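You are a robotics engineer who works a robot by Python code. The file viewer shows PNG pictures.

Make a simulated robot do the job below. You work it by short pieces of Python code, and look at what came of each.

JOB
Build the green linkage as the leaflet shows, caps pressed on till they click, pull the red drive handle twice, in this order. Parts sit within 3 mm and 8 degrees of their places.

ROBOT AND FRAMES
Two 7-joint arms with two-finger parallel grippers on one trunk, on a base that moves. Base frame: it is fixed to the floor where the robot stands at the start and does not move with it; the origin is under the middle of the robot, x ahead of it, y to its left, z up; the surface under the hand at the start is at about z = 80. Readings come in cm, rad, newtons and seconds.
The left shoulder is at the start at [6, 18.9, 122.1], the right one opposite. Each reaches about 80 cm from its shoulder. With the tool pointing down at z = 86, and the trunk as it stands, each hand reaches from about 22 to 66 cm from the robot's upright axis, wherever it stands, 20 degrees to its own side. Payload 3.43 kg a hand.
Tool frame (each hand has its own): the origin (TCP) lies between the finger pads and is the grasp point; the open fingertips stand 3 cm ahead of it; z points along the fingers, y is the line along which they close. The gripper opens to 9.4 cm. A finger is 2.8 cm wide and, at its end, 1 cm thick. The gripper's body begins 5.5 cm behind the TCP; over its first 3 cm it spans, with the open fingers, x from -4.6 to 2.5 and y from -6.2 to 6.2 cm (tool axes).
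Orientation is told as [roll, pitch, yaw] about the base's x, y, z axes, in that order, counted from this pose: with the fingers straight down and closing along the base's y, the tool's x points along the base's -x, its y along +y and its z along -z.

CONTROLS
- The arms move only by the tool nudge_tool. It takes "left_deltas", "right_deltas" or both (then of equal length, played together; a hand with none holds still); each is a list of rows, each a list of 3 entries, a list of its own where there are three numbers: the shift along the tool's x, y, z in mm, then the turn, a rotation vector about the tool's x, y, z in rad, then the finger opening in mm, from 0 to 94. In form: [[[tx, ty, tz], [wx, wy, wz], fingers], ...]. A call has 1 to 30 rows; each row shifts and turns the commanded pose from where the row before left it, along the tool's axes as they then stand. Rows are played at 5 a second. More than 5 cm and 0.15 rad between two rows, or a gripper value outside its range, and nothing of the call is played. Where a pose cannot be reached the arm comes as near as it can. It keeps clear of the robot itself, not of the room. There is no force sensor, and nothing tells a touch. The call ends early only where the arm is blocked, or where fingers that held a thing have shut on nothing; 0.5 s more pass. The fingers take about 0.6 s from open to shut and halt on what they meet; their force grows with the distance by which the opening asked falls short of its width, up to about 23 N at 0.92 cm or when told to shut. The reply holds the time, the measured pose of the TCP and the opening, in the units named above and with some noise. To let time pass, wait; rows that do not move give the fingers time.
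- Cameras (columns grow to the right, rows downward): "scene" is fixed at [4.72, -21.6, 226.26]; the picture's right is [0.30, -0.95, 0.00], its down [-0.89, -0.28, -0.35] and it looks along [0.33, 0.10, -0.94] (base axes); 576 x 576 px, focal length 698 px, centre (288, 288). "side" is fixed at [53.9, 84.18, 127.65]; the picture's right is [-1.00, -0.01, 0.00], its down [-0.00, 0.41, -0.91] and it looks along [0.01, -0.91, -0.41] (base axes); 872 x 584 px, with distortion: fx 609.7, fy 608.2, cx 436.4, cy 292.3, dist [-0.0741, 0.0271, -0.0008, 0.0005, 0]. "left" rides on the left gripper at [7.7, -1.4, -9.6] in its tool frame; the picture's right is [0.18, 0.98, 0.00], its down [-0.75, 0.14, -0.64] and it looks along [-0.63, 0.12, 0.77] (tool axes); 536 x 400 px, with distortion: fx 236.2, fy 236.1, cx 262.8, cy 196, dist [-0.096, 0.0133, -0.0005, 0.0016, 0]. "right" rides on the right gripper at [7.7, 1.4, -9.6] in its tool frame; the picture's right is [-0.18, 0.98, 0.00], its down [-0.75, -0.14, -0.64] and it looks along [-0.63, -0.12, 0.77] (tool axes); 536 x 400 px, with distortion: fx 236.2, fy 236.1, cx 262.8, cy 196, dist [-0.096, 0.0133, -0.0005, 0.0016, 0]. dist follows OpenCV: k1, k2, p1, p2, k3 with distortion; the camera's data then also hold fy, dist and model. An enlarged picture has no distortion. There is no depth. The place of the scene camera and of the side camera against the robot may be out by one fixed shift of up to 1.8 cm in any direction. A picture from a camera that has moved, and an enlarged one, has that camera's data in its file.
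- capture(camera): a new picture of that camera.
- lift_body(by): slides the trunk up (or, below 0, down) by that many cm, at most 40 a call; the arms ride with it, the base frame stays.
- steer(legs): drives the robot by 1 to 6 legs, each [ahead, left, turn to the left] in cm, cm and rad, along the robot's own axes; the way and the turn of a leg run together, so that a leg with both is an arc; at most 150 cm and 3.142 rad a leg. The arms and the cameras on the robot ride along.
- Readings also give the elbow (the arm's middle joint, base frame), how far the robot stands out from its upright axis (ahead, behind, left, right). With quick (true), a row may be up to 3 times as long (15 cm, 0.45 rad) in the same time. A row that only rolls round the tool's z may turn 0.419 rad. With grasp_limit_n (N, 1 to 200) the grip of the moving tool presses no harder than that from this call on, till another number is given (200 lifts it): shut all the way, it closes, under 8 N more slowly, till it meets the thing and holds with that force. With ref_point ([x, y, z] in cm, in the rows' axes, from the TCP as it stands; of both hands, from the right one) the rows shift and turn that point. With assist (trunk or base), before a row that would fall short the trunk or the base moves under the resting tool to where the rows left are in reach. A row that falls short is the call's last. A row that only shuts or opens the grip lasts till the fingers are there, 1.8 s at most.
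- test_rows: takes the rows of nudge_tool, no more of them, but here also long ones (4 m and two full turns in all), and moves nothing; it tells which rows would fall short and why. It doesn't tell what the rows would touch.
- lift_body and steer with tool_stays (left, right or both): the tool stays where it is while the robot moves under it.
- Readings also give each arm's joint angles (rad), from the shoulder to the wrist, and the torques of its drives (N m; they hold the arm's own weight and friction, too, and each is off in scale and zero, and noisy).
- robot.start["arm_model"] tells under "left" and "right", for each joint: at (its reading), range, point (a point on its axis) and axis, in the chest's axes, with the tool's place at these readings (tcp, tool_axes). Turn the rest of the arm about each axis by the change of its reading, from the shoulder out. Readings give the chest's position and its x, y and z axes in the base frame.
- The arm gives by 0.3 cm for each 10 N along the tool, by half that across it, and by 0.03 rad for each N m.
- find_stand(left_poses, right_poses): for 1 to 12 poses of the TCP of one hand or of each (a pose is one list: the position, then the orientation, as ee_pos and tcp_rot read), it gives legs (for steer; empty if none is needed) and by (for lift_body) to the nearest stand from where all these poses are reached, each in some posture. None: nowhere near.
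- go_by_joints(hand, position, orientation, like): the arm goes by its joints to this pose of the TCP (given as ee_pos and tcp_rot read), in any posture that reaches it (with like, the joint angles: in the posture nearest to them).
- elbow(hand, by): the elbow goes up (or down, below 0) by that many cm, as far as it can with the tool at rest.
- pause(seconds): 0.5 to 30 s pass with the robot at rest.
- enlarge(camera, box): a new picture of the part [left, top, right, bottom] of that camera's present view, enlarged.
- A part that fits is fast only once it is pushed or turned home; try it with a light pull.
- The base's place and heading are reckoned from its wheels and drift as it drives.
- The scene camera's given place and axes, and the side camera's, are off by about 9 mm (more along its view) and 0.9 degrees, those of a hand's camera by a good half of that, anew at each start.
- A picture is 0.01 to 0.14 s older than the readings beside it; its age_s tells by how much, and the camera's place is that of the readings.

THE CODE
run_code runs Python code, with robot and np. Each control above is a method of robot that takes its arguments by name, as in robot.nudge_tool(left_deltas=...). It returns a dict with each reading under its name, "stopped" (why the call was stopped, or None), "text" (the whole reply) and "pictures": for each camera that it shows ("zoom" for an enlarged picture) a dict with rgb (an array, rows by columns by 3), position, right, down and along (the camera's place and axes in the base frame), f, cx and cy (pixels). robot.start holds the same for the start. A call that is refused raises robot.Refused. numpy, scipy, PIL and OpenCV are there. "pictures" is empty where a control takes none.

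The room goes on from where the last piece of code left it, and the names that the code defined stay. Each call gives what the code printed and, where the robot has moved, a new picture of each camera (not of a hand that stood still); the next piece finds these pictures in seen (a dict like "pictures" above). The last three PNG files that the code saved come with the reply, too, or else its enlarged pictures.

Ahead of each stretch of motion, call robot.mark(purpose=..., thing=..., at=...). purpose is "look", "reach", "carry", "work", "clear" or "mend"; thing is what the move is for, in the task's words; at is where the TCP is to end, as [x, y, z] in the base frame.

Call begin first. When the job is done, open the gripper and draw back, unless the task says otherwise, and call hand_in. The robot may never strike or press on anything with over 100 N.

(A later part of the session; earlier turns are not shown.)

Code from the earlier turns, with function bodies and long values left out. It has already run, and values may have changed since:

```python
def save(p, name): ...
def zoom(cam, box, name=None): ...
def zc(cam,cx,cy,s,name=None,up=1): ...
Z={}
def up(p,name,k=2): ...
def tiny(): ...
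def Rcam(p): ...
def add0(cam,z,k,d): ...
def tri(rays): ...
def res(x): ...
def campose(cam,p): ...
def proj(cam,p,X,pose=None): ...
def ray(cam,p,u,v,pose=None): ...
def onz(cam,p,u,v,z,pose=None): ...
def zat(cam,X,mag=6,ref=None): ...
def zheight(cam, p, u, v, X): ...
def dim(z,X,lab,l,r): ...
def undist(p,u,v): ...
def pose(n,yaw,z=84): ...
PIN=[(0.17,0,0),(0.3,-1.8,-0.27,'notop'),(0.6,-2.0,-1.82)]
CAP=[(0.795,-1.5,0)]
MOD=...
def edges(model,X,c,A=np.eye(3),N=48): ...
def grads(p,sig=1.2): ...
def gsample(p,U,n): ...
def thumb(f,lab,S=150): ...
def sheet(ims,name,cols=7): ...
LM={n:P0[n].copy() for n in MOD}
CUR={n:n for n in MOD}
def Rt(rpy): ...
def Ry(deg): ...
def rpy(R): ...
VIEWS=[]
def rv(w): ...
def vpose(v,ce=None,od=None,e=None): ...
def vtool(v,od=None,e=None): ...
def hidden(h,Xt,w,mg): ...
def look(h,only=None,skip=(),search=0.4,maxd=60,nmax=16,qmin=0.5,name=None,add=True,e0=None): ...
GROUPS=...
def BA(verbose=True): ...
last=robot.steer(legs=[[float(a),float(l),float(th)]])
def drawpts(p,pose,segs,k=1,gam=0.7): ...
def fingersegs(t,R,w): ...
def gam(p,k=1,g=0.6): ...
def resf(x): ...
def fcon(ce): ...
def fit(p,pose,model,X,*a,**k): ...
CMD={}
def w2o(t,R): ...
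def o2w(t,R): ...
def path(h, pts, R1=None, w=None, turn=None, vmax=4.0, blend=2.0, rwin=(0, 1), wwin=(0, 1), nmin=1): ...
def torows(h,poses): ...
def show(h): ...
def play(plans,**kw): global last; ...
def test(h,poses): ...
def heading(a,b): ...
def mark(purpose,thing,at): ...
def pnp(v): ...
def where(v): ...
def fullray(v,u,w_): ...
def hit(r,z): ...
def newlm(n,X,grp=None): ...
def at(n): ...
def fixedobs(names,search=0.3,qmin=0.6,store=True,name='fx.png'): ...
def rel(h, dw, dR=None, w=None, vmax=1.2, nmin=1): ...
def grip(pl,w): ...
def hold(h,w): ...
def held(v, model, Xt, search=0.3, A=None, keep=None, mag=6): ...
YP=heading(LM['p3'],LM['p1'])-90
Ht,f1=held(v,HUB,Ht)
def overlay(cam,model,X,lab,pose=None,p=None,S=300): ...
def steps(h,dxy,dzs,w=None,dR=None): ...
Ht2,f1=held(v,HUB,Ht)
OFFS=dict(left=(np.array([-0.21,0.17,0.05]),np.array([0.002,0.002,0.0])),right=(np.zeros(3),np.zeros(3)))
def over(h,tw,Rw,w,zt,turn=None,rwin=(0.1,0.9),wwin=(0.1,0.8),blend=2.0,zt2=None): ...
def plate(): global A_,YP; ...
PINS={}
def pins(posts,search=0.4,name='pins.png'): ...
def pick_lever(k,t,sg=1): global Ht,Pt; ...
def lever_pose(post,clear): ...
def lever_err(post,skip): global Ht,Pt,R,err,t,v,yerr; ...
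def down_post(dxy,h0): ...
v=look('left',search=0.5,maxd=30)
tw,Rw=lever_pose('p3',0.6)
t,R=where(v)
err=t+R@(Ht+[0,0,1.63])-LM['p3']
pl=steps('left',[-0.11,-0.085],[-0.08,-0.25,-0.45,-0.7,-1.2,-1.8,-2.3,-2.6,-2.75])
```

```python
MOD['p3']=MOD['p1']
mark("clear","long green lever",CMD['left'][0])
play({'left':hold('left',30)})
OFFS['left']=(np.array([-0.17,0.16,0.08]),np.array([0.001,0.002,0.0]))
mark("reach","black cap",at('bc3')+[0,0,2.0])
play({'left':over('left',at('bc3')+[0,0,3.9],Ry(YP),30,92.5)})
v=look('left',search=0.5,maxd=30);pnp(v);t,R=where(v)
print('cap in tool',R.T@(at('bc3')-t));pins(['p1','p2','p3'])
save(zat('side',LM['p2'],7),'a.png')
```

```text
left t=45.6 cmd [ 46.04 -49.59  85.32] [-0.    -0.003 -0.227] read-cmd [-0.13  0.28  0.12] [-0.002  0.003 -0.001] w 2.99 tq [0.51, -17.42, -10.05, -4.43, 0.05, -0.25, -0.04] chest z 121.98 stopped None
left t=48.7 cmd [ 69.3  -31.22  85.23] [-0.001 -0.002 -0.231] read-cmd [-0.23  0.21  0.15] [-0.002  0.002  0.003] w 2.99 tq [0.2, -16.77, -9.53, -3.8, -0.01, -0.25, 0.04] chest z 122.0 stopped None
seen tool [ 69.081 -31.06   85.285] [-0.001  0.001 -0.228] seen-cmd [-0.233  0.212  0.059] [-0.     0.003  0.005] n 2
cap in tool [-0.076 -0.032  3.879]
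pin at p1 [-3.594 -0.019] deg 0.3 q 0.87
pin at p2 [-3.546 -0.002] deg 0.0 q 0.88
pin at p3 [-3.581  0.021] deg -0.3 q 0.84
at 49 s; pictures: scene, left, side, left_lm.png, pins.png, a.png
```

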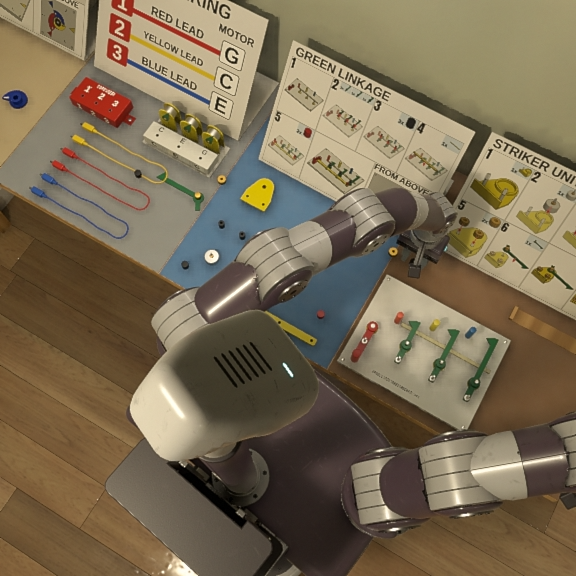

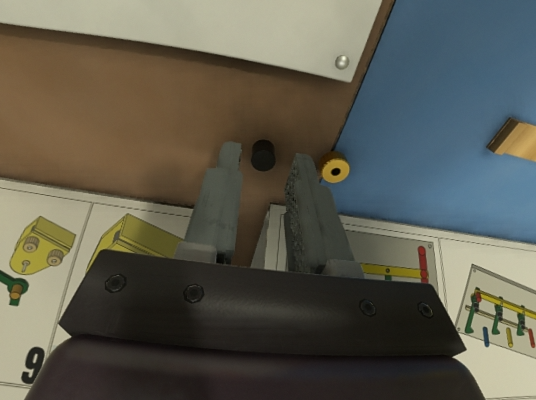

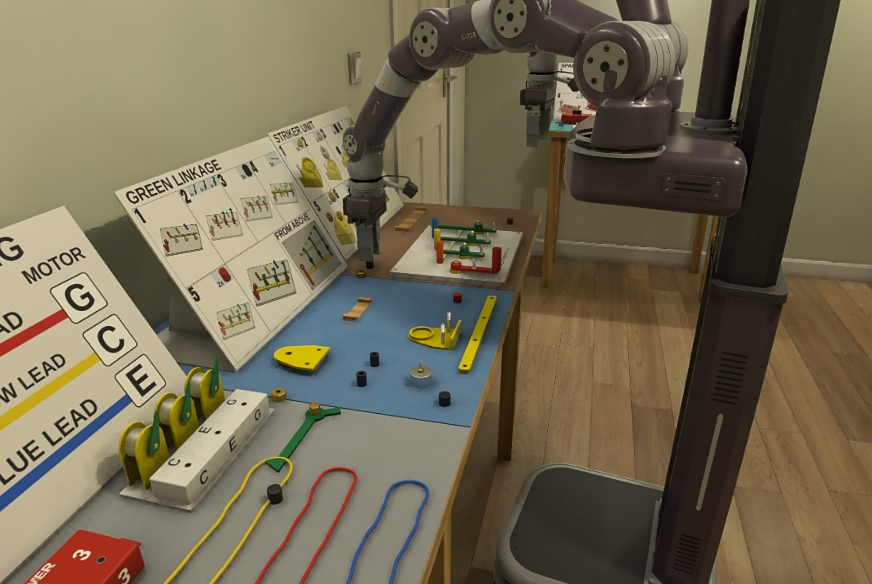

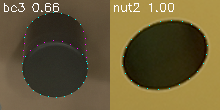

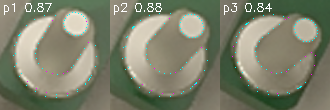

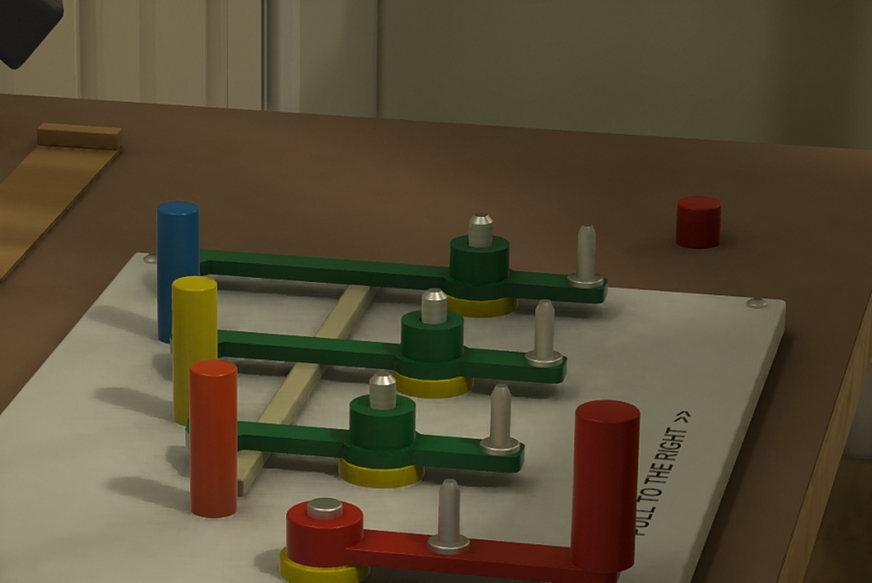

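```python
LM['q3']=PINS['p3'].copy();CUR['q3']='q3';MOD['q3']=PIN;GROUPS[-1].append('q3');fixedobs(['q3'],search=0.15,qmin=0.5)
def pick_cap(h,k,t):
    global Ct
    play({h:grip(rel(h,at(k)+[0,0,1.9]-t,vmax=0.9),0)},grasp_limit_n=200)
    v=look(h,skip=[k],search=0.3,maxd=30)
    if len(v['obs']): pnp(v)
    t,R=where(v);Ct,f1=held(v,CAP,R.T@(at(k)-t))
    print('cap',Ct,f1['s'],f1['q'],'was',R.T@(at(k)-t))
    assert 1.3<last[h+'_gripper_width']<1.7 and f1['q']>0.4
    del CUR[k]
def cap_err(h,post,skip=(),slip=False):
    global v,t,R,Ct,err,f1
    v=look(h,search=0.4,maxd=32,skip=[post]+list(skip));pnp(v);t,R=where(v)
    C2,f1=held(v,CAP,Ct,search=0.4 if slip else 0.2)
    if slip:
        c=R.T@(vpose(v)[0]-t);d=C2-c;C2=c+d*(Ct[0]-c[0])/d[0]
    Ct=C2;err=t+R@(Ct+[0,0,1.5])-LM[post]
    print('cap in tool',Ct,'s %.3f q %.2f res %.1f'%(f1['s'],f1['q'],np.abs(v['res']).max()),'cap bottom - tip',err)
pick_cap('left','bc3',t)
tw=LM['p1']+[0,0,0.45+1.5]-Ry(YP)@Ct
mark("carry","black cap",tw-[0,0,1.3])
play({'left':over('left',tw,Ry(YP),0,92)})
cap_err('left','p1');sheet([thumb(f1,'cap',300),zat('side',LM['p1'],9)['rgb'][140:440,290:590]],'a.png')
```

```text
left t=50.4 cmd [ 69.36 -31.27  83.25] [-0.001 -0.002 -0.231] read-cmd [-0.08  0.24  0.25] [-0.002  0.002  0.003] w 1.52 tq [0.54, -16.29, -9.61, -4.41, -0.01, -0.16, -0.03] chest z 122.0 stopped None
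seen tool [ 69.201 -31.126  83.431] [-0.002 -0.    -0.229] seen-cmd [-0.175  0.198  0.184] [-0.001  0.002  0.004] n 1
cap [0.002 0.04  2.025] 0.006334748727574354 0.5108695652173914 was [0.06  0.006 2.025]
left t=52.9 cmd [ 49.76 -34.12  88.13] [-0.001 -0.002 -0.231] read-cmd [-0.15 -0.03  0.18] [-0.002  0.002  0.003] w 1.53 tq [0.23, -13.71, -8.63, -2.9, -0.07, -0.13, 0.01] chest z 122.03 stopped None
seen tool [ 49.642 -34.074  88.199] [-0.001 -0.    -0.23 ] seen-cmd [-0.129  0.068  0.063] [-0.     0.002  0.004] n 8
cap in tool [0.001 0.038 2.025] s 0.007 q 0.51 res 1.7 cap bottom - tip [ 0.041 -0.098  0.433]
at 53 s; pictures: scene, left, side, fx.png, left_lm.png, a.png
```

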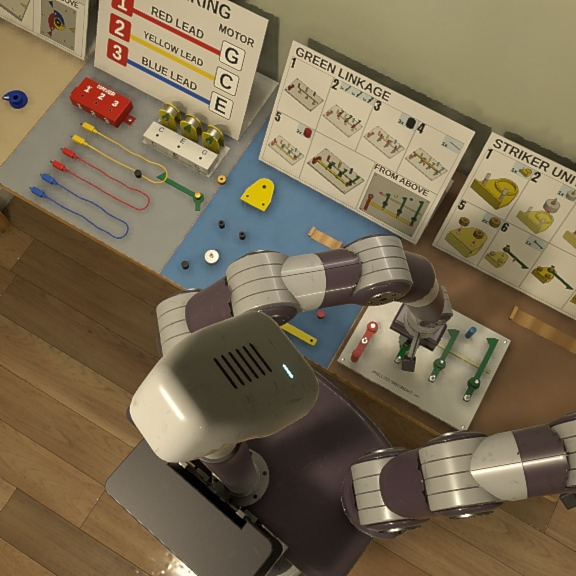

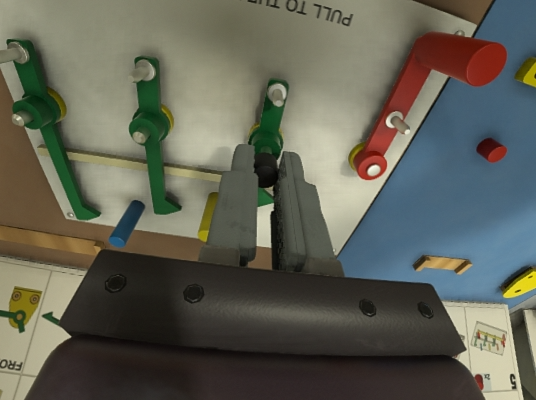

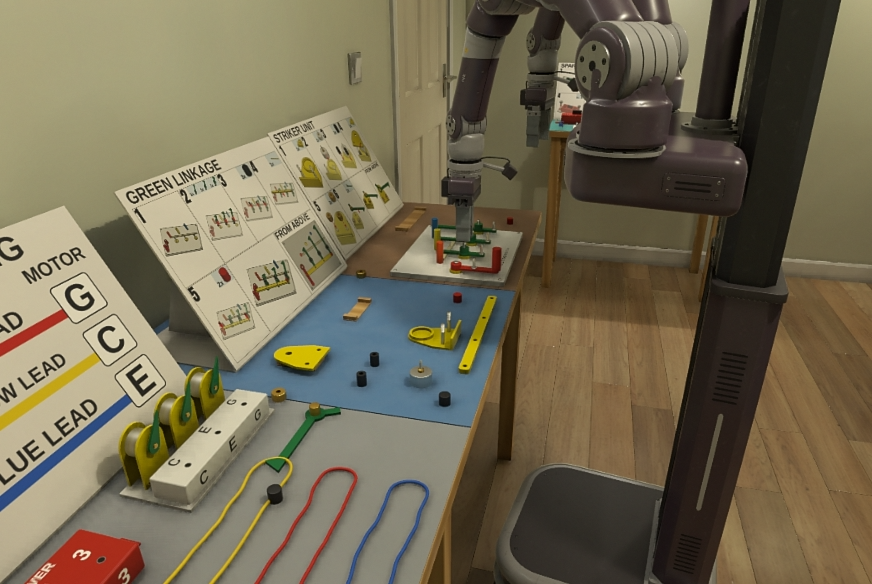

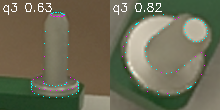

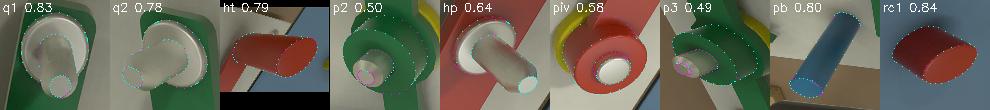

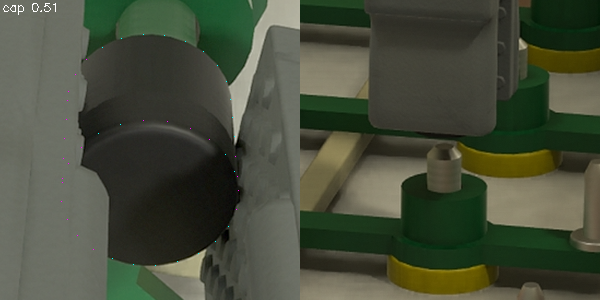

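```python
def jac(h,rd):
    M=robot.start['arm_model'][h];q=np.array(rd[h+'_joint angles'])-M['at'];Rr=np.eye(3);tt=np.zeros(3);ax=[];pt=[]
    for a,p,d in zip(M['axis'],M['point'],q):
        a=Rr@np.array(a);p=Rr@np.array(p)+tt;ax.append(a);pt.append(p);Q=rv(a/np.linalg.norm(a)*d);Rr=Q@Rr;tt=Q@(tt-p)+p
    tip=Rr@(np.array(M['tcp'])+3*np.array(M['tool_axes'][2]))+tt;C=np.array(rd['chest axes']).T
    return np.array([C@np.cross(a,tip-p)/100 for a,p in zip(ax,pt)])
def force(h,ref):
    w=1/np.array([.3,.4,.3,.25,.06,.06,.04]);d=np.array(last[h+'_joint torques'])-ref[h+'_joint torques']
    F=-np.linalg.lstsq(jac(h,last)*w[:,None],d*w,rcond=None)[0];print('force on hand',F.round(1));return F
ref0=last
mark("work","black cap",t+[0,0,-1.3])
play({'left':steps('left',[0.0,0.055],[-0.25,-0.5,-0.75,-1.05,-1.35])})
force('left',ref0);cap_err('left','p1',slip=True);sheet([thumb(f1,'cap',300),zat('side',LM['p1'],9)['rgb'][140:440,290:590]],'a.png')
```

```text
left t=54.2 cmd [ 49.76 -34.07  86.78] [-0.001 -0.002 -0.231] read-cmd [-0.07  0.21  0.24] [0.    0.001 0.003] w 1.53 tq [0.38, -12.22, -7.29, -2.75, -0.06, -0.41, 0.04] chest z 122.04 stopped None
force on hand [-0.7  0.9  5.6]
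seen tool [ 49.639 -33.937  86.976] [-0.001 -0.    -0.23 ] seen-cmd [-0.132  0.15   0.19 ] [0.    0.002 0.003] n 8
cap in tool [0.001 0.04  2.027] s 0.007 q 0.51 res 1.7 cap bottom - tip [ 0.038  0.042 -0.792]
at 54 s; pictures: scene, left, side, left_lm.png, a.png
```

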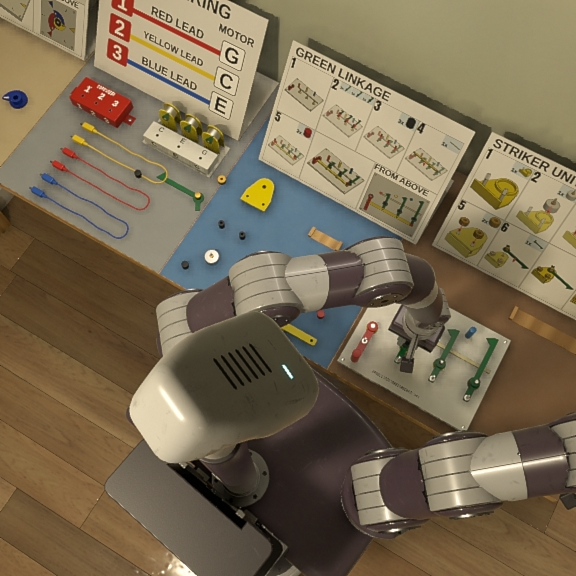

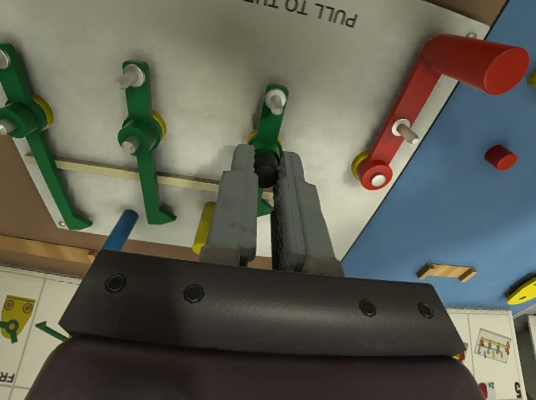

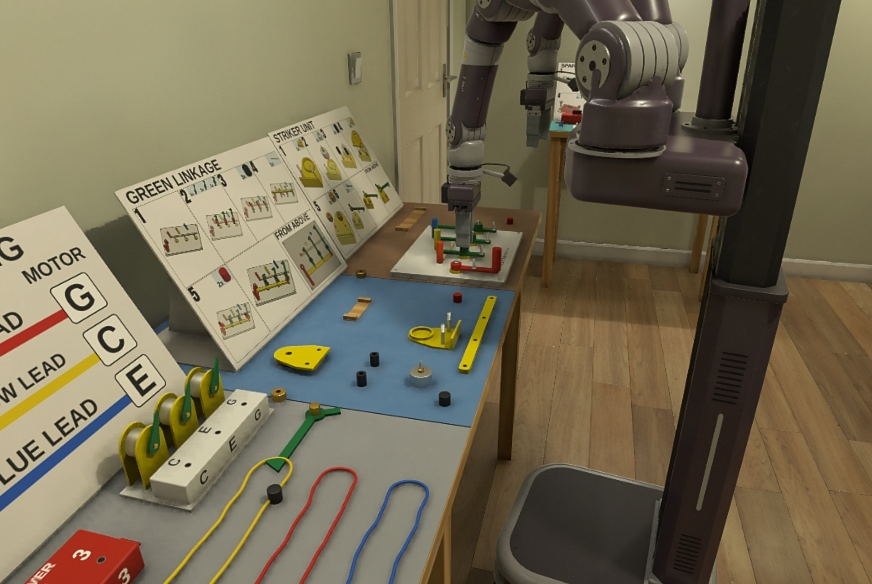

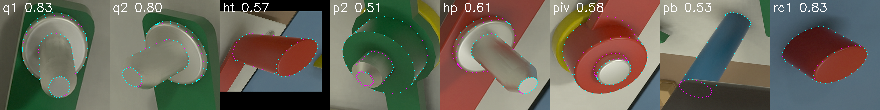

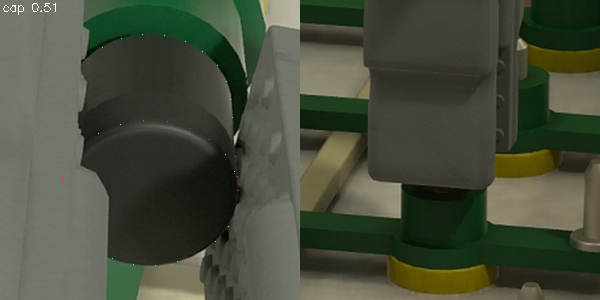

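```python
play({'left':steps('left',[0.0,0.0],[-0.2,-0.4,-0.55,-0.55])})
print(last['text'][-200:])
force('left',ref0);cap_err('left','p1',slip=True);sheet([thumb(f1,'cap',300),zat('side',LM['p1'],9)['rgb'][140:440,290:590]],'a.png')
```

```text
left t=55.0 cmd [ 49.76 -34.07  86.23] [-0.001 -0.002 -0.231] read-cmd [-0.22  0.18  0.62] [-0.002 -0.001  0.004] w 1.53 tq [-0.63, -8.31, -4.62, -1.63, 0.12, -0.27, 0.02] chest z 121.86 stopped None
 heading: [17.35, -13.34, -0.389]
stands out: [42.9, 25.7, 28.0, 49.5]
chest position: [17.37, -13.68, 121.86]
chest axes: [[0.9267, -0.3759, -0.0006], [0.3759, 0.9267, 0.001], [0.0001, -0.0012, 1.0]]
force on hand [ 1.6  1.7 14.2]
seen tool [ 49.63  -33.971  86.854] [-0.002 -0.004 -0.228] seen-cmd [-0.141  0.116  0.618] [-0.002 -0.002  0.005] n 7
cap in tool [0.001 0.039 2.028] s 0.007 q 0.50 res 0.7 cap bottom - tip [ 0.043 -0.001 -0.915]
at 55 s; pictures: scene, side, left_lm.png, a.png
```

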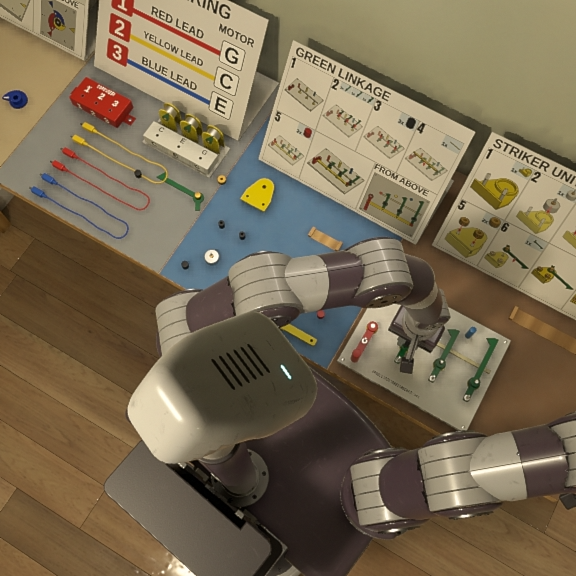

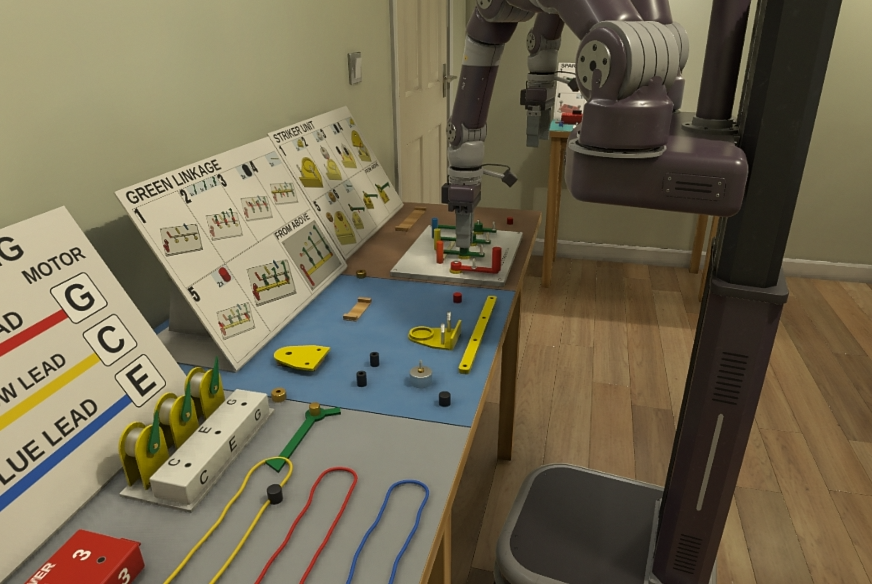

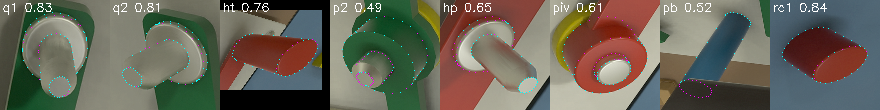

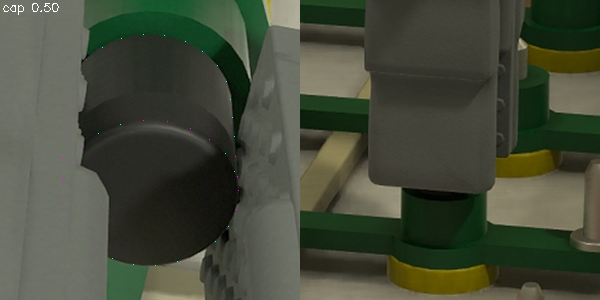

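```python
play({'left':steps('left',[0.0,0.0],[0.4,0.62,0.74])})
force('left',ref0);cap_err('left','p1',slip=True);sheet([thumb(f1,'cap',300),zat('side',LM['p1'],9)['rgb'][140:440,290:590]],'a.png')
```

```text
left t=55.8 cmd [ 49.76 -34.07  86.97] [-0.001 -0.002 -0.231] read-cmd [-0.21  0.19 -0.12] [-0.003  0.     0.002] w 1.53 tq [-0.78, -15.69, -8.61, -2.13, 0.26, 0.48, -0.15] chest z 121.89 stopped None
force on hand [ 4.2 -0.8 -5.9]
seen tool [ 49.63  -33.969  86.86 ] [-0.004 -0.003 -0.229] seen-cmd [-0.141  0.118 -0.117] [-0.003 -0.     0.004] n 6
cap in tool [0.001 0.038 2.026] s 0.007 q 0.51 res 0.6 cap bottom - tip [ 0.037 -0.003 -0.908]
at 56 s; pictures: scene, side, left_lm.png, a.png
```

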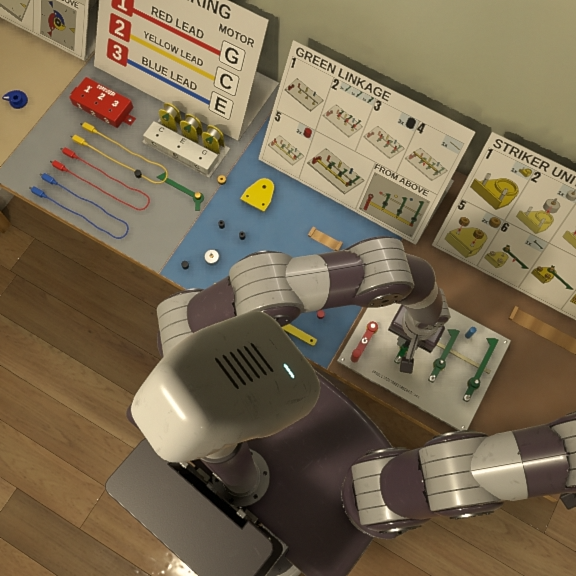

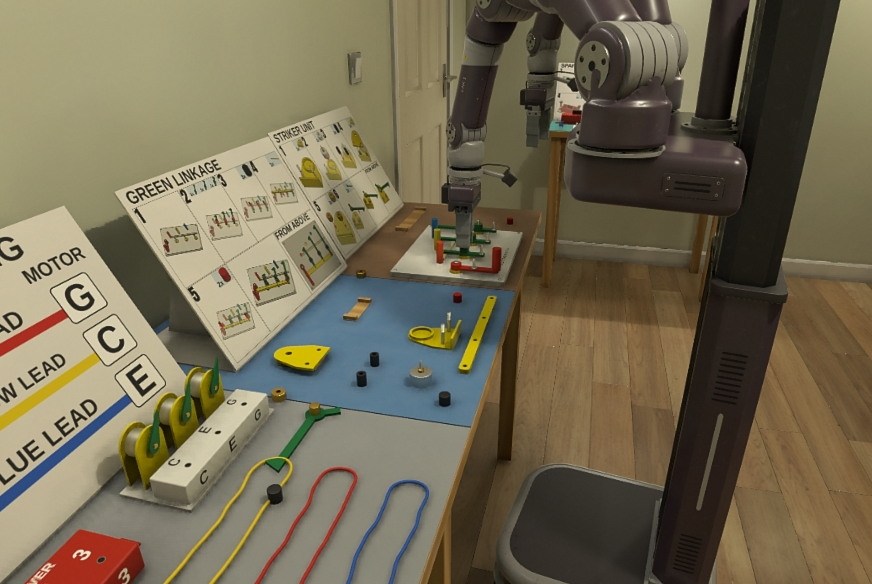

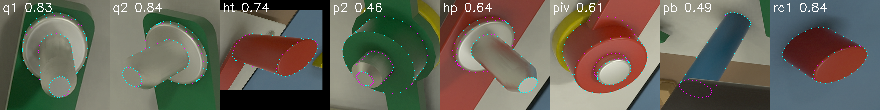

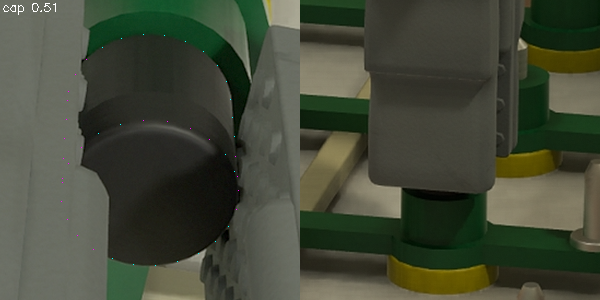

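```python
def over(h,tw,Rw,w,zt,turn=None,rwin=(0.1,0.9),wwin=(0.1,0.8),blend=2.0,zt2=None,bow=None):
    tg,Rg=w2o(np.array(tw)-OFFS[h][0],rv(-OFFS[h][1])@Rw);t0=CMD[h][0]
    a=np.r_[t0[:2],max(zt,t0[2])];b=np.r_[tg[:2],zt if zt2 is None else zt2]
    mid=[] if bow is None else [a+(b-a)*s+np.array(bow)*4*s*(1-s) for s in np.linspace(0,1,12)[1:-1]]
    return path(h,[a]+mid+[b,tg],Rg,w,turn=turn,rwin=rwin,wwin=wwin,blend=blend)
CAPPED=[(0.79,-0.89,0.59),(1.0,-1.97,-0.89)]
MOD['p1']=CAPPED
mark("clear","black cap",CMD['left'][0])
play({'left':hold('left',28)})
OFFS['left']=(np.array([-0.17,0.25,0.08]),np.array([0.002,0.003,0.0]))
mark("reach","black cap",at('bc2')+[0,0,2.0])
play({'left':over('left',at('bc2')+[0,0,3.9],Ry(YP),28,93,zt2=91.5,bow=[5,0,0])})
v=look('left',search=0.5,maxd=30);pnp(v);t,R=where(v)
print('cap in tool',R.T@(at('bc2')-t),list(v['obs']));pins(['p1'])
sheet([overlay('side',CAPPED,LM['p1'],'p1'),overlay('scene',CAPPED,LM['p1'],'p1')],'a.png')
```

```text
left t=56.6 cmd [ 49.76 -34.07  86.97] [-0.001 -0.002 -0.231] read-cmd [-0.31  0.18  0.11] [-0.001 -0.     0.002] w 2.84 tq [0.21, -13.24, -8.53, -2.82, 0.09, -0.13, -0.05] chest z 121.92 stopped None
left t=61.1 cmd [53.71 17.04 85.21] [-0.001 -0.004 -0.231] read-cmd [-0.11  0.19  0.01] [-0.     0.001  0.   ] w 2.84 tq [0.19, -10.67, -6.7, -1.1, 0.05, -0.22, 0.0] chest z 122.02 stopped None
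seen tool [53.593 17.203 85.204] [-0.001 -0.001 -0.23 ] seen-cmd [-0.223  0.187 -0.024] [0.001 0.003 0.003] n 2
cap in tool [-0.035  0.078  3.796] ['bc2', 'b1']
pin at p1 [-3.596 -0.02 ] deg 0.3 q 0.94
p1 shift [0.073 0.116] s -0.014 q 0.18
p1 shift [ 0.023 -0.016] s 0.006 q 0.54
at 61 s; pictures: scene, left, side, left_lm.png, pins.png, a.png
```

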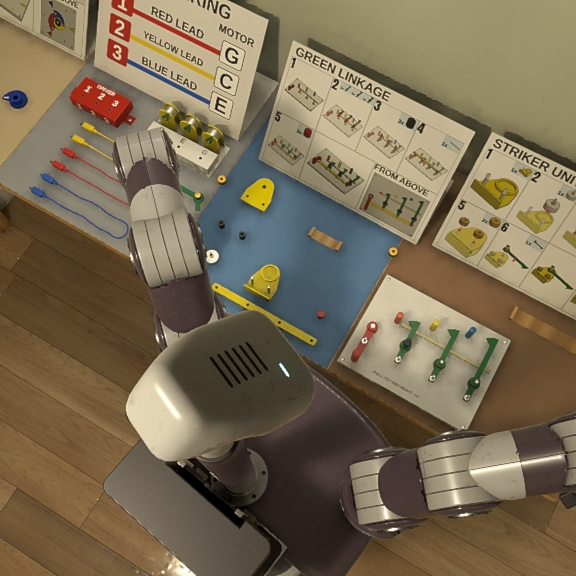

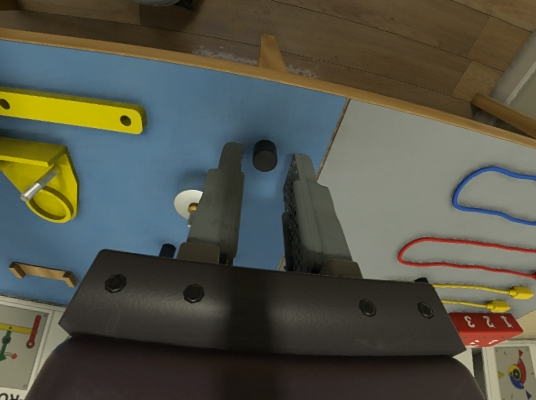

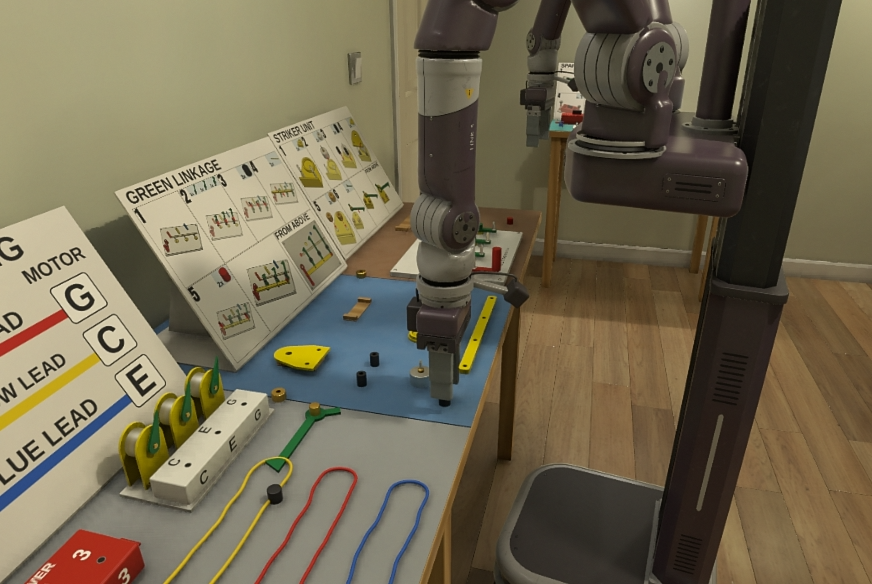

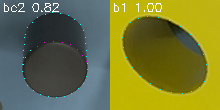

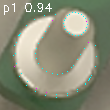

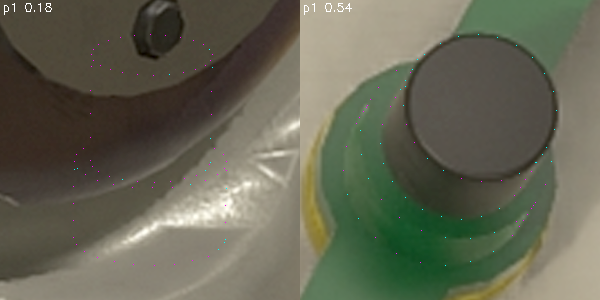

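```python
pick_cap('left','bc2',t)
OFFS['left']=(np.array([-0.2,0.13,0.1]),np.array([-0.001,0.002,0.002]))
tw=LM['p2']+[0,0,0.45+1.5]-Ry(YP)@Ct
mark("carry","black cap",tw-[0,0,1.3])
play({'left':over('left',tw,Ry(YP),0,91.5,zt2=93.5,bow=[6,0,0])})
cap_err('left','p2');sheet([thumb(f1,'cap',300),zat('side',LM['p2'],9)['rgb'][140:440,290:590]],'a.png')
```

```text
left t=62.9 cmd [53.77 17.1  83.31] [-0.001 -0.004 -0.231] read-cmd [-0.23  0.2   0.04] [-0.     0.001  0.002] w 1.48 tq [0.04, -9.81, -6.27, -0.98, -0.06, -0.25, 0.0] chest z 122.02 stopped None
seen tool [53.664 17.275 83.324] [-0.002 -0.    -0.23 ] seen-cmd [-0.205  0.197 -0.008] [-0.     0.003  0.004] n 1
cap [0.059 0.02  1.916] 0.0015971951977327508 0.4673913043478261 was [ 0.016 -0.009  1.916]
left t=67.9 cmd [ 48.01 -41.88  88.01] [ 0.001 -0.002 -0.233] read-cmd [-0.27  0.06  0.11] [-0.003 -0.     0.004] w 1.48 tq [0.43, -15.24, -9.42, -3.71, 0.02, -0.16, -0.03] chest z 121.9 stopped None
seen tool [ 47.767 -41.766  88.073] [-0.002  0.    -0.229] seen-cmd [-0.242  0.125  0.06 ] [-0.003  0.003  0.006] n 7
cap in tool [0.049 0.026 1.916] s 0.000 q 0.50 res 1.6 cap bottom - tip [-0.033 -0.007  0.41 ]
at 68 s; pictures: scene, left, side, left_lm.png, a.png
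```

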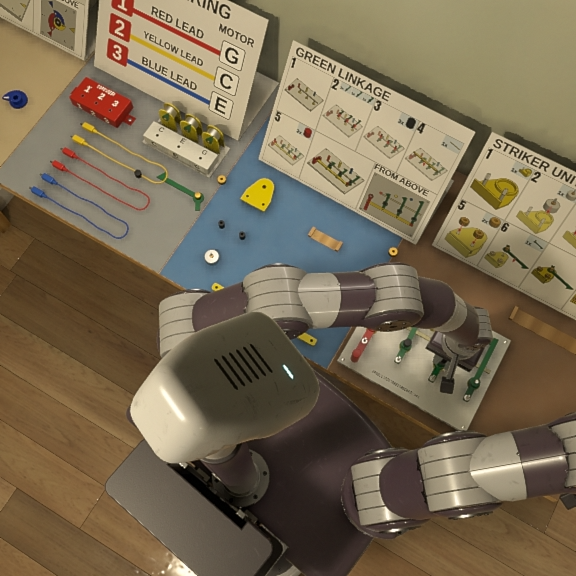

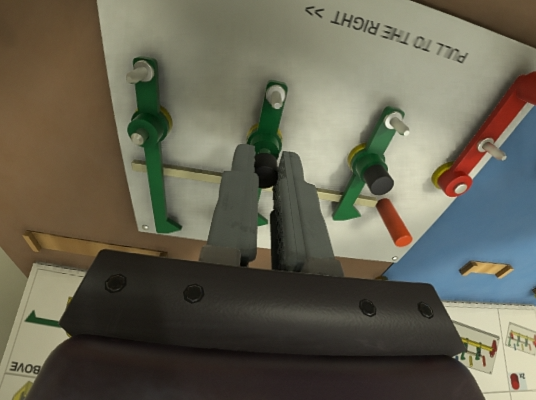

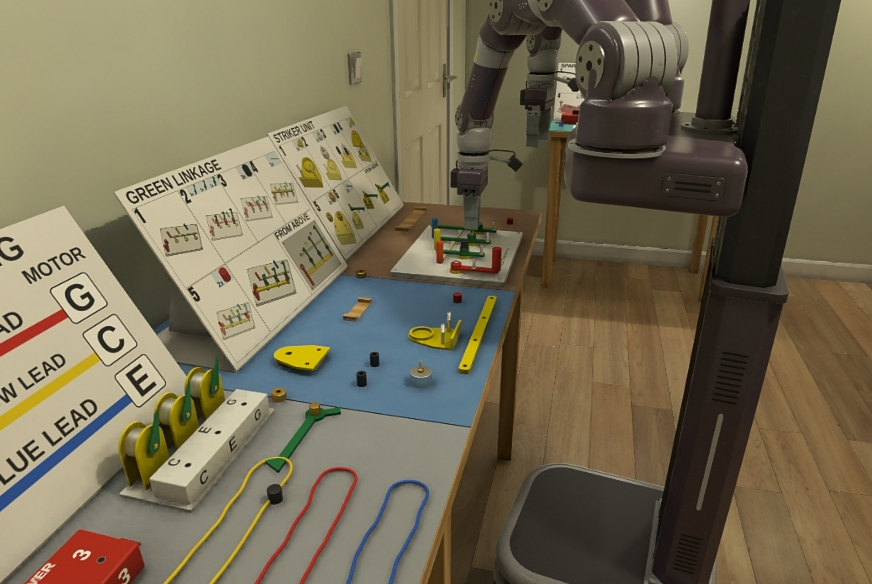

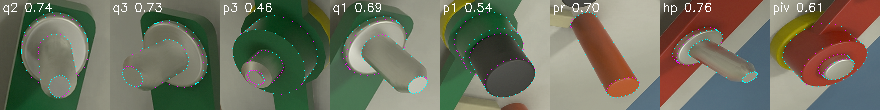

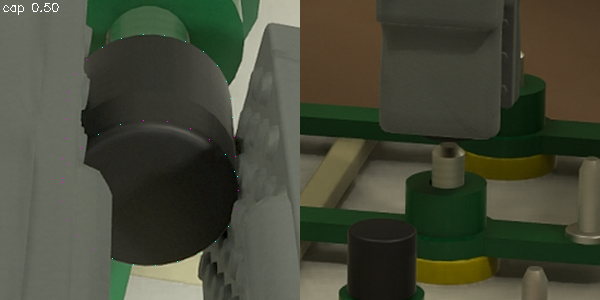

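```python
def press(h,post,thing,dxy,depth=0.91,extra=0.62,skip=()):
    ref=last;h0=err[2]
    mark("work",thing,t+[0,0,-h0-depth])
    e=-h0-depth-extra
    play({h:steps(h,dxy,[-h0+0.17,-h0-0.08,-h0-0.35,-h0-0.7,-h0-1.0,e+0.25,e,e])})
    F=force(h,ref);cap_err(h,post,slip=True,skip=skip);z0=err[2]
    if err[2]<-depth+0.06:
        play({h:steps(h,[0,0],[0.4,extra+0.05,extra+0.18])});force(h,ref);cap_err(h,post,slip=True,skip=skip);print('rose by',err[2]-z0)
    sheet([thumb(f1,'cap',300),zat('side',LM[post],9)['rgb'][140:440,290:590]],'a.png')
press('left','p2','black cap',[0.03,-0.01])
```

```text
left t=69.6 cmd [ 48.04 -41.89  86.07] [ 0.001 -0.002 -0.233] read-cmd [-0.14  0.22  0.83] [-0.006  0.     0.001] w 1.48 tq [1.02, -9.26, -4.97, -2.45, -0.35, -0.8, 0.07] chest z 121.85 stopped None
force on hand [-3.3  1.7 15.8]
seen tool [ 47.801 -41.762  86.778] [-0.004 -0.001 -0.23 ] seen-cmd [-0.237  0.14   0.705] [-0.005  0.002  0.005] n 7
cap in tool [0.049 0.03  1.905] s 0.003 q 0.43 res 1.1 cap bottom - tip [ 0.004 -0.007 -0.874]
left t=70.3 cmd [ 48.04 -41.89  86.87] [ 0.001 -0.002 -0.233] read-cmd [-0.14  0.22  0.02] [-0.003  0.003  0.005] w 1.5 tq [0.89, -16.39, -9.01, -3.22, -0.14, 0.16, 0.01] chest z 121.93 stopped None
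force on hand [-0.5 -1.8 -2.1]
seen tool [ 47.796 -41.759  86.771] [-0.002  0.    -0.23 ] seen-cmd [-0.242  0.143 -0.102] [-0.003  0.003  0.005] n 7
cap in tool [0.049 0.029 1.896] s 0.002 q 0.49 res 0.8 cap bottom - tip [-0.003  0.001 -0.873]
rose by 0.001101109756618257
at 70 s; pictures: scene, left, side, left_lm.png, a.png
```

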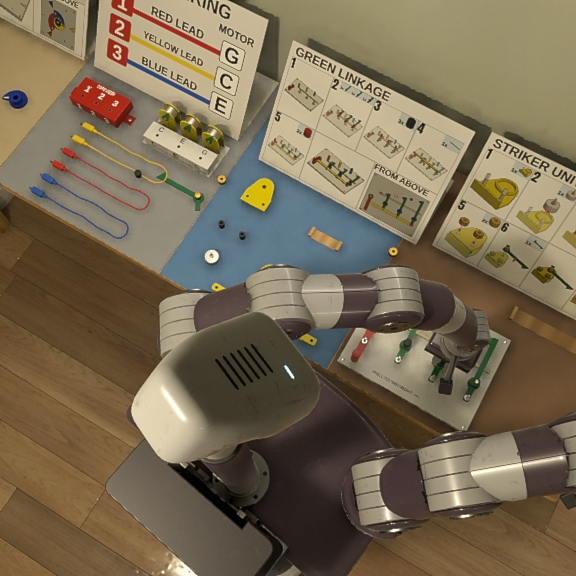

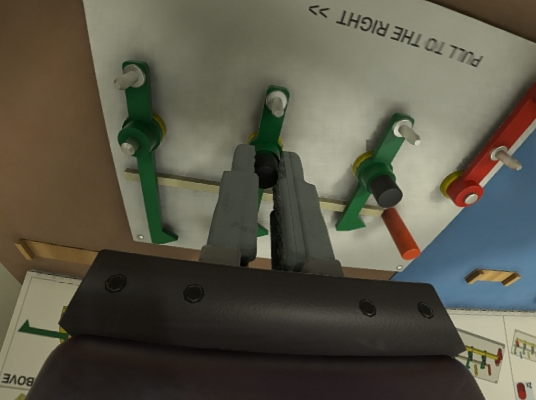

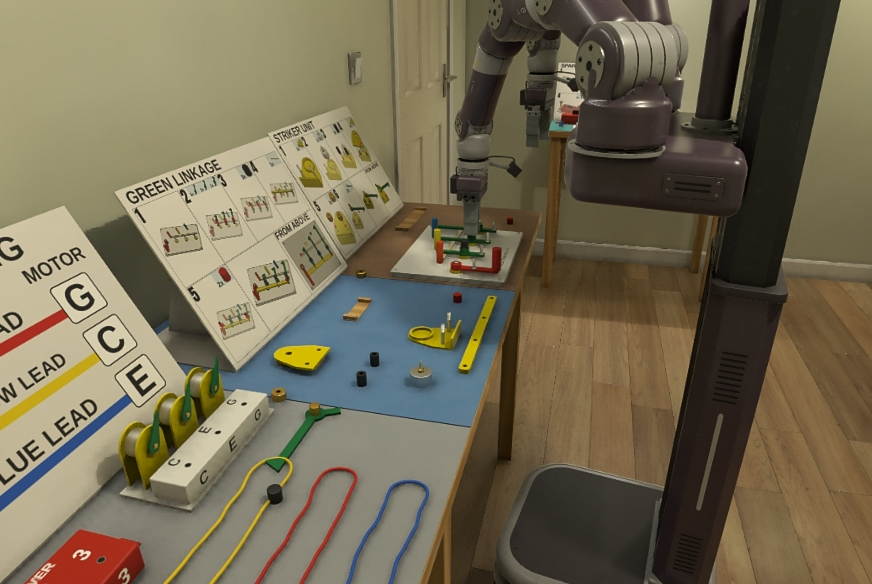

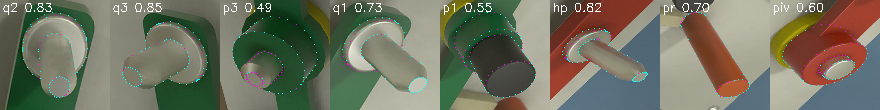

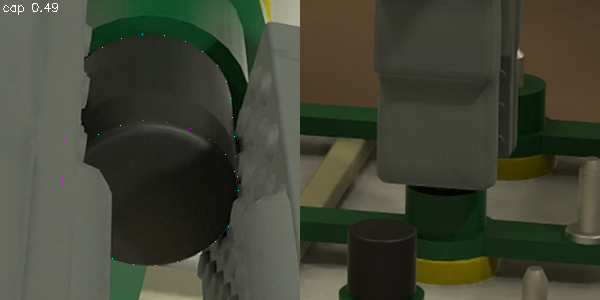

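```python
MOD['p2']=CAPPED
k=922/576
yl=heading(onz('scene',Z['sC'],345/k,358/k,80.2),onz('scene',Z['sC'],250/k,297/k,80.2));print(yl)
mark("clear","black cap",CMD['left'][0])
play({'left':hold('left',28)})
OFFS['left']=(np.array([-0.17,0.28,0.1]),np.array([0.002,0.003,0.0]))
mark("reach","black cap",at('bc1')+[0,0,2.0])
play({'left':over('left',at('bc1')+[0,0,3.9],Ry(yl),28,93,zt2=91.5)})
v=look('left',search=0.5,maxd=30);pnp(v);t,R=where(v)
print('cap in tool',R.T@(at('bc1')-t),list(v['obs']));pins(['p2'])
sheet([overlay('side',CAPPED[:1],LM['p1'],'p1'),overlay('side',CAPPED[:1],LM['p2'],'p2')],'a.png')
```

```text
72.46636166797788
left t=71.1 cmd [ 48.04 -41.89  86.87] [ 0.001 -0.002 -0.233] read-cmd [-0.14  0.16  0.13] [-0.001  0.002  0.005] w 2.76 tq [0.47, -15.4, -9.49, -3.81, 0.01, -0.22, 0.03] chest z 121.96 stopped None
left t=77.1 cmd [72.01 35.28 85.18] [-0.004  0.001  1.267] read-cmd [-0.13  0.43 -0.04] [0.004 0.001 0.003] w 2.76 tq [0.22, -17.43, -9.76, -4.28, 0.0, -0.22, 0.04] chest z 122.0 stopped None
seen tool [72.088 35.658 85.031] [-0.003 -0.001  1.269] seen-cmd [-0.061  0.44  -0.173] [ 0.002 -0.     0.004] n 1
cap in tool [0.187 0.068 3.626] ['bc1']
pin at p2 [-3.546 -0.002] deg 0.0 q 0.89
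p1 shift [ 0.003 -0.031] s 0.031 q 0.58
p2 shift [ 0.019 -0.049] s 0.006 q 0.64
at 77 s; pictures: scene, left, side, left_lm.png, pins.png, a.png
```

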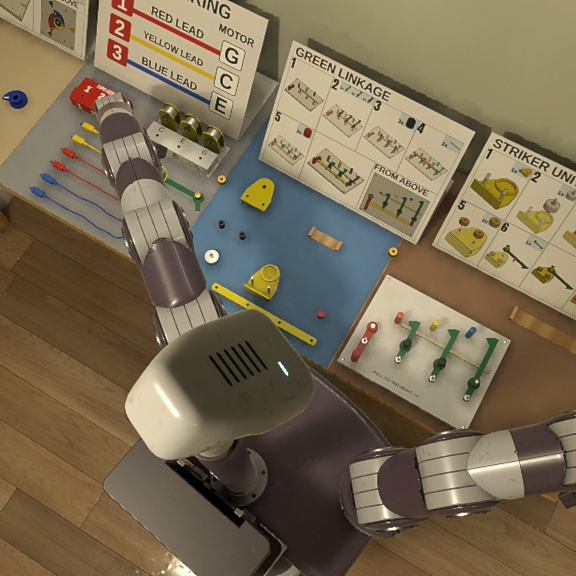

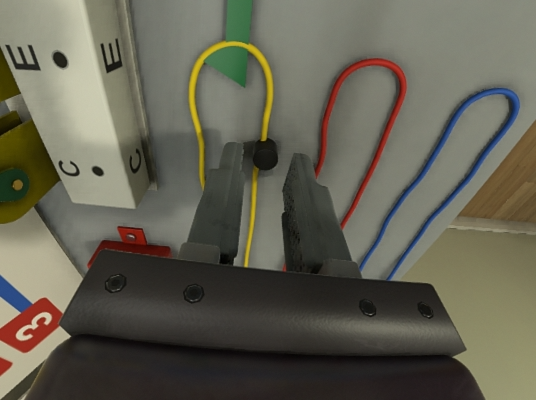

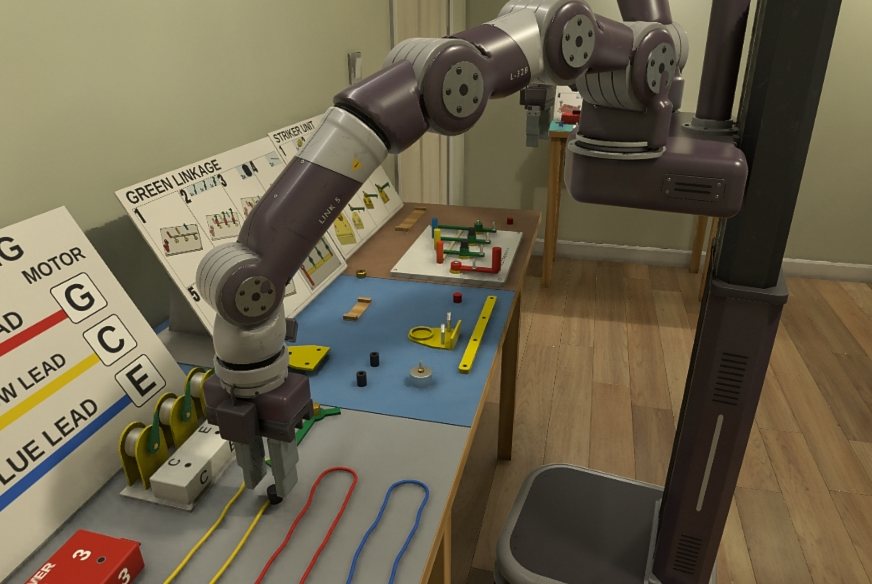

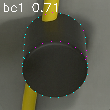

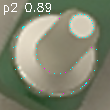

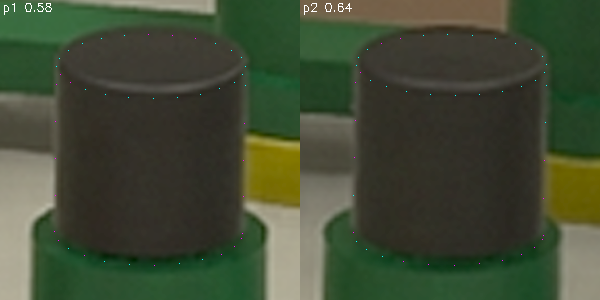

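```python
CAPPED[:]=[(0.79,-0.85,0.63),(1.0,-1.97,-0.88)]
pick_cap('left','bc1',t+[0,-0.03,0.03]);v=VIEWS[-1];t,R=vtool(v)
p=zat('side',LM['bc1'],10);Z['g']=p
save(drawpts(p,campose('side',p),fingersegs(t,R,1.5+0.16)),'a.png')
```

```text
left t=78.7 cmd [71.9  35.14 83.43] [-0.004  0.001  1.267] read-cmd [-0.15  0.39  0.09] [0.002 0.001 0.003] w 1.48 tq [0.56, -17.52, -9.92, -4.38, 0.0, -0.29, 0.0] chest z 122.0 stopped None
seen tool [71.858 35.362 83.501] [-0.     0.001  1.269] seen-cmd [-0.181  0.274  0.054] [0.001 0.003 0.004] n 0
cap [-0.182  0.032  2.097] 0.009452962882342476 0.41304347826086957 was [-0.167 -0.074  2.097]
at 79 s; pictures: scene, left, side, t.png, a.png
```

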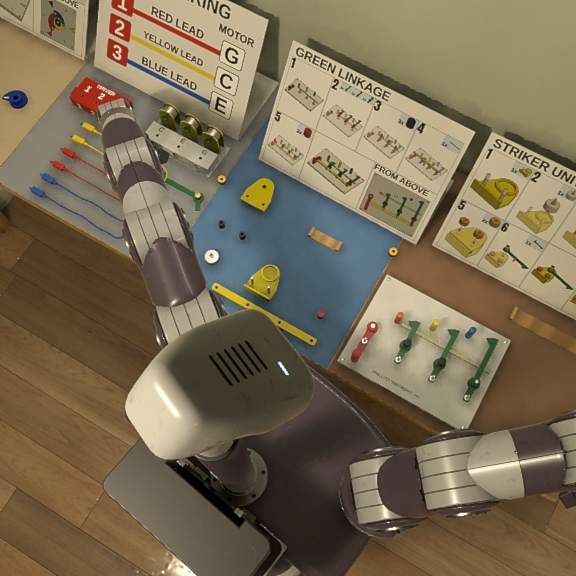

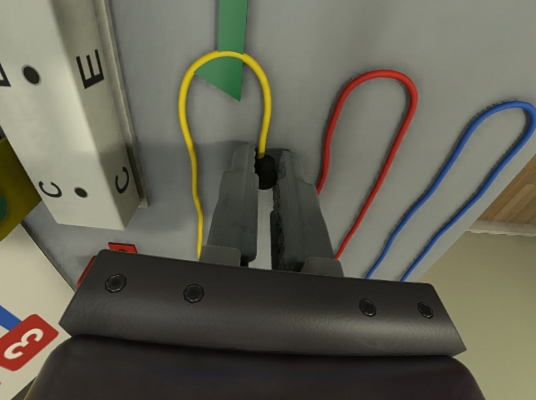

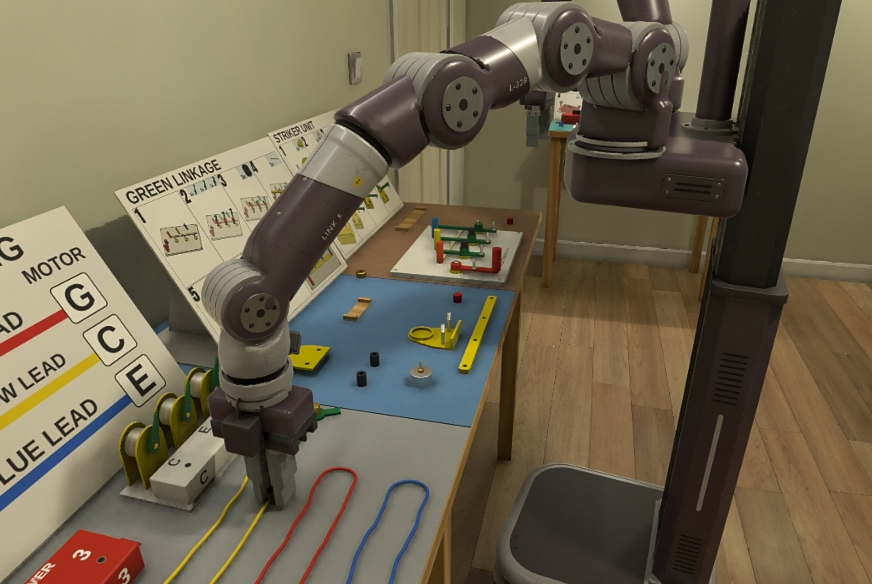

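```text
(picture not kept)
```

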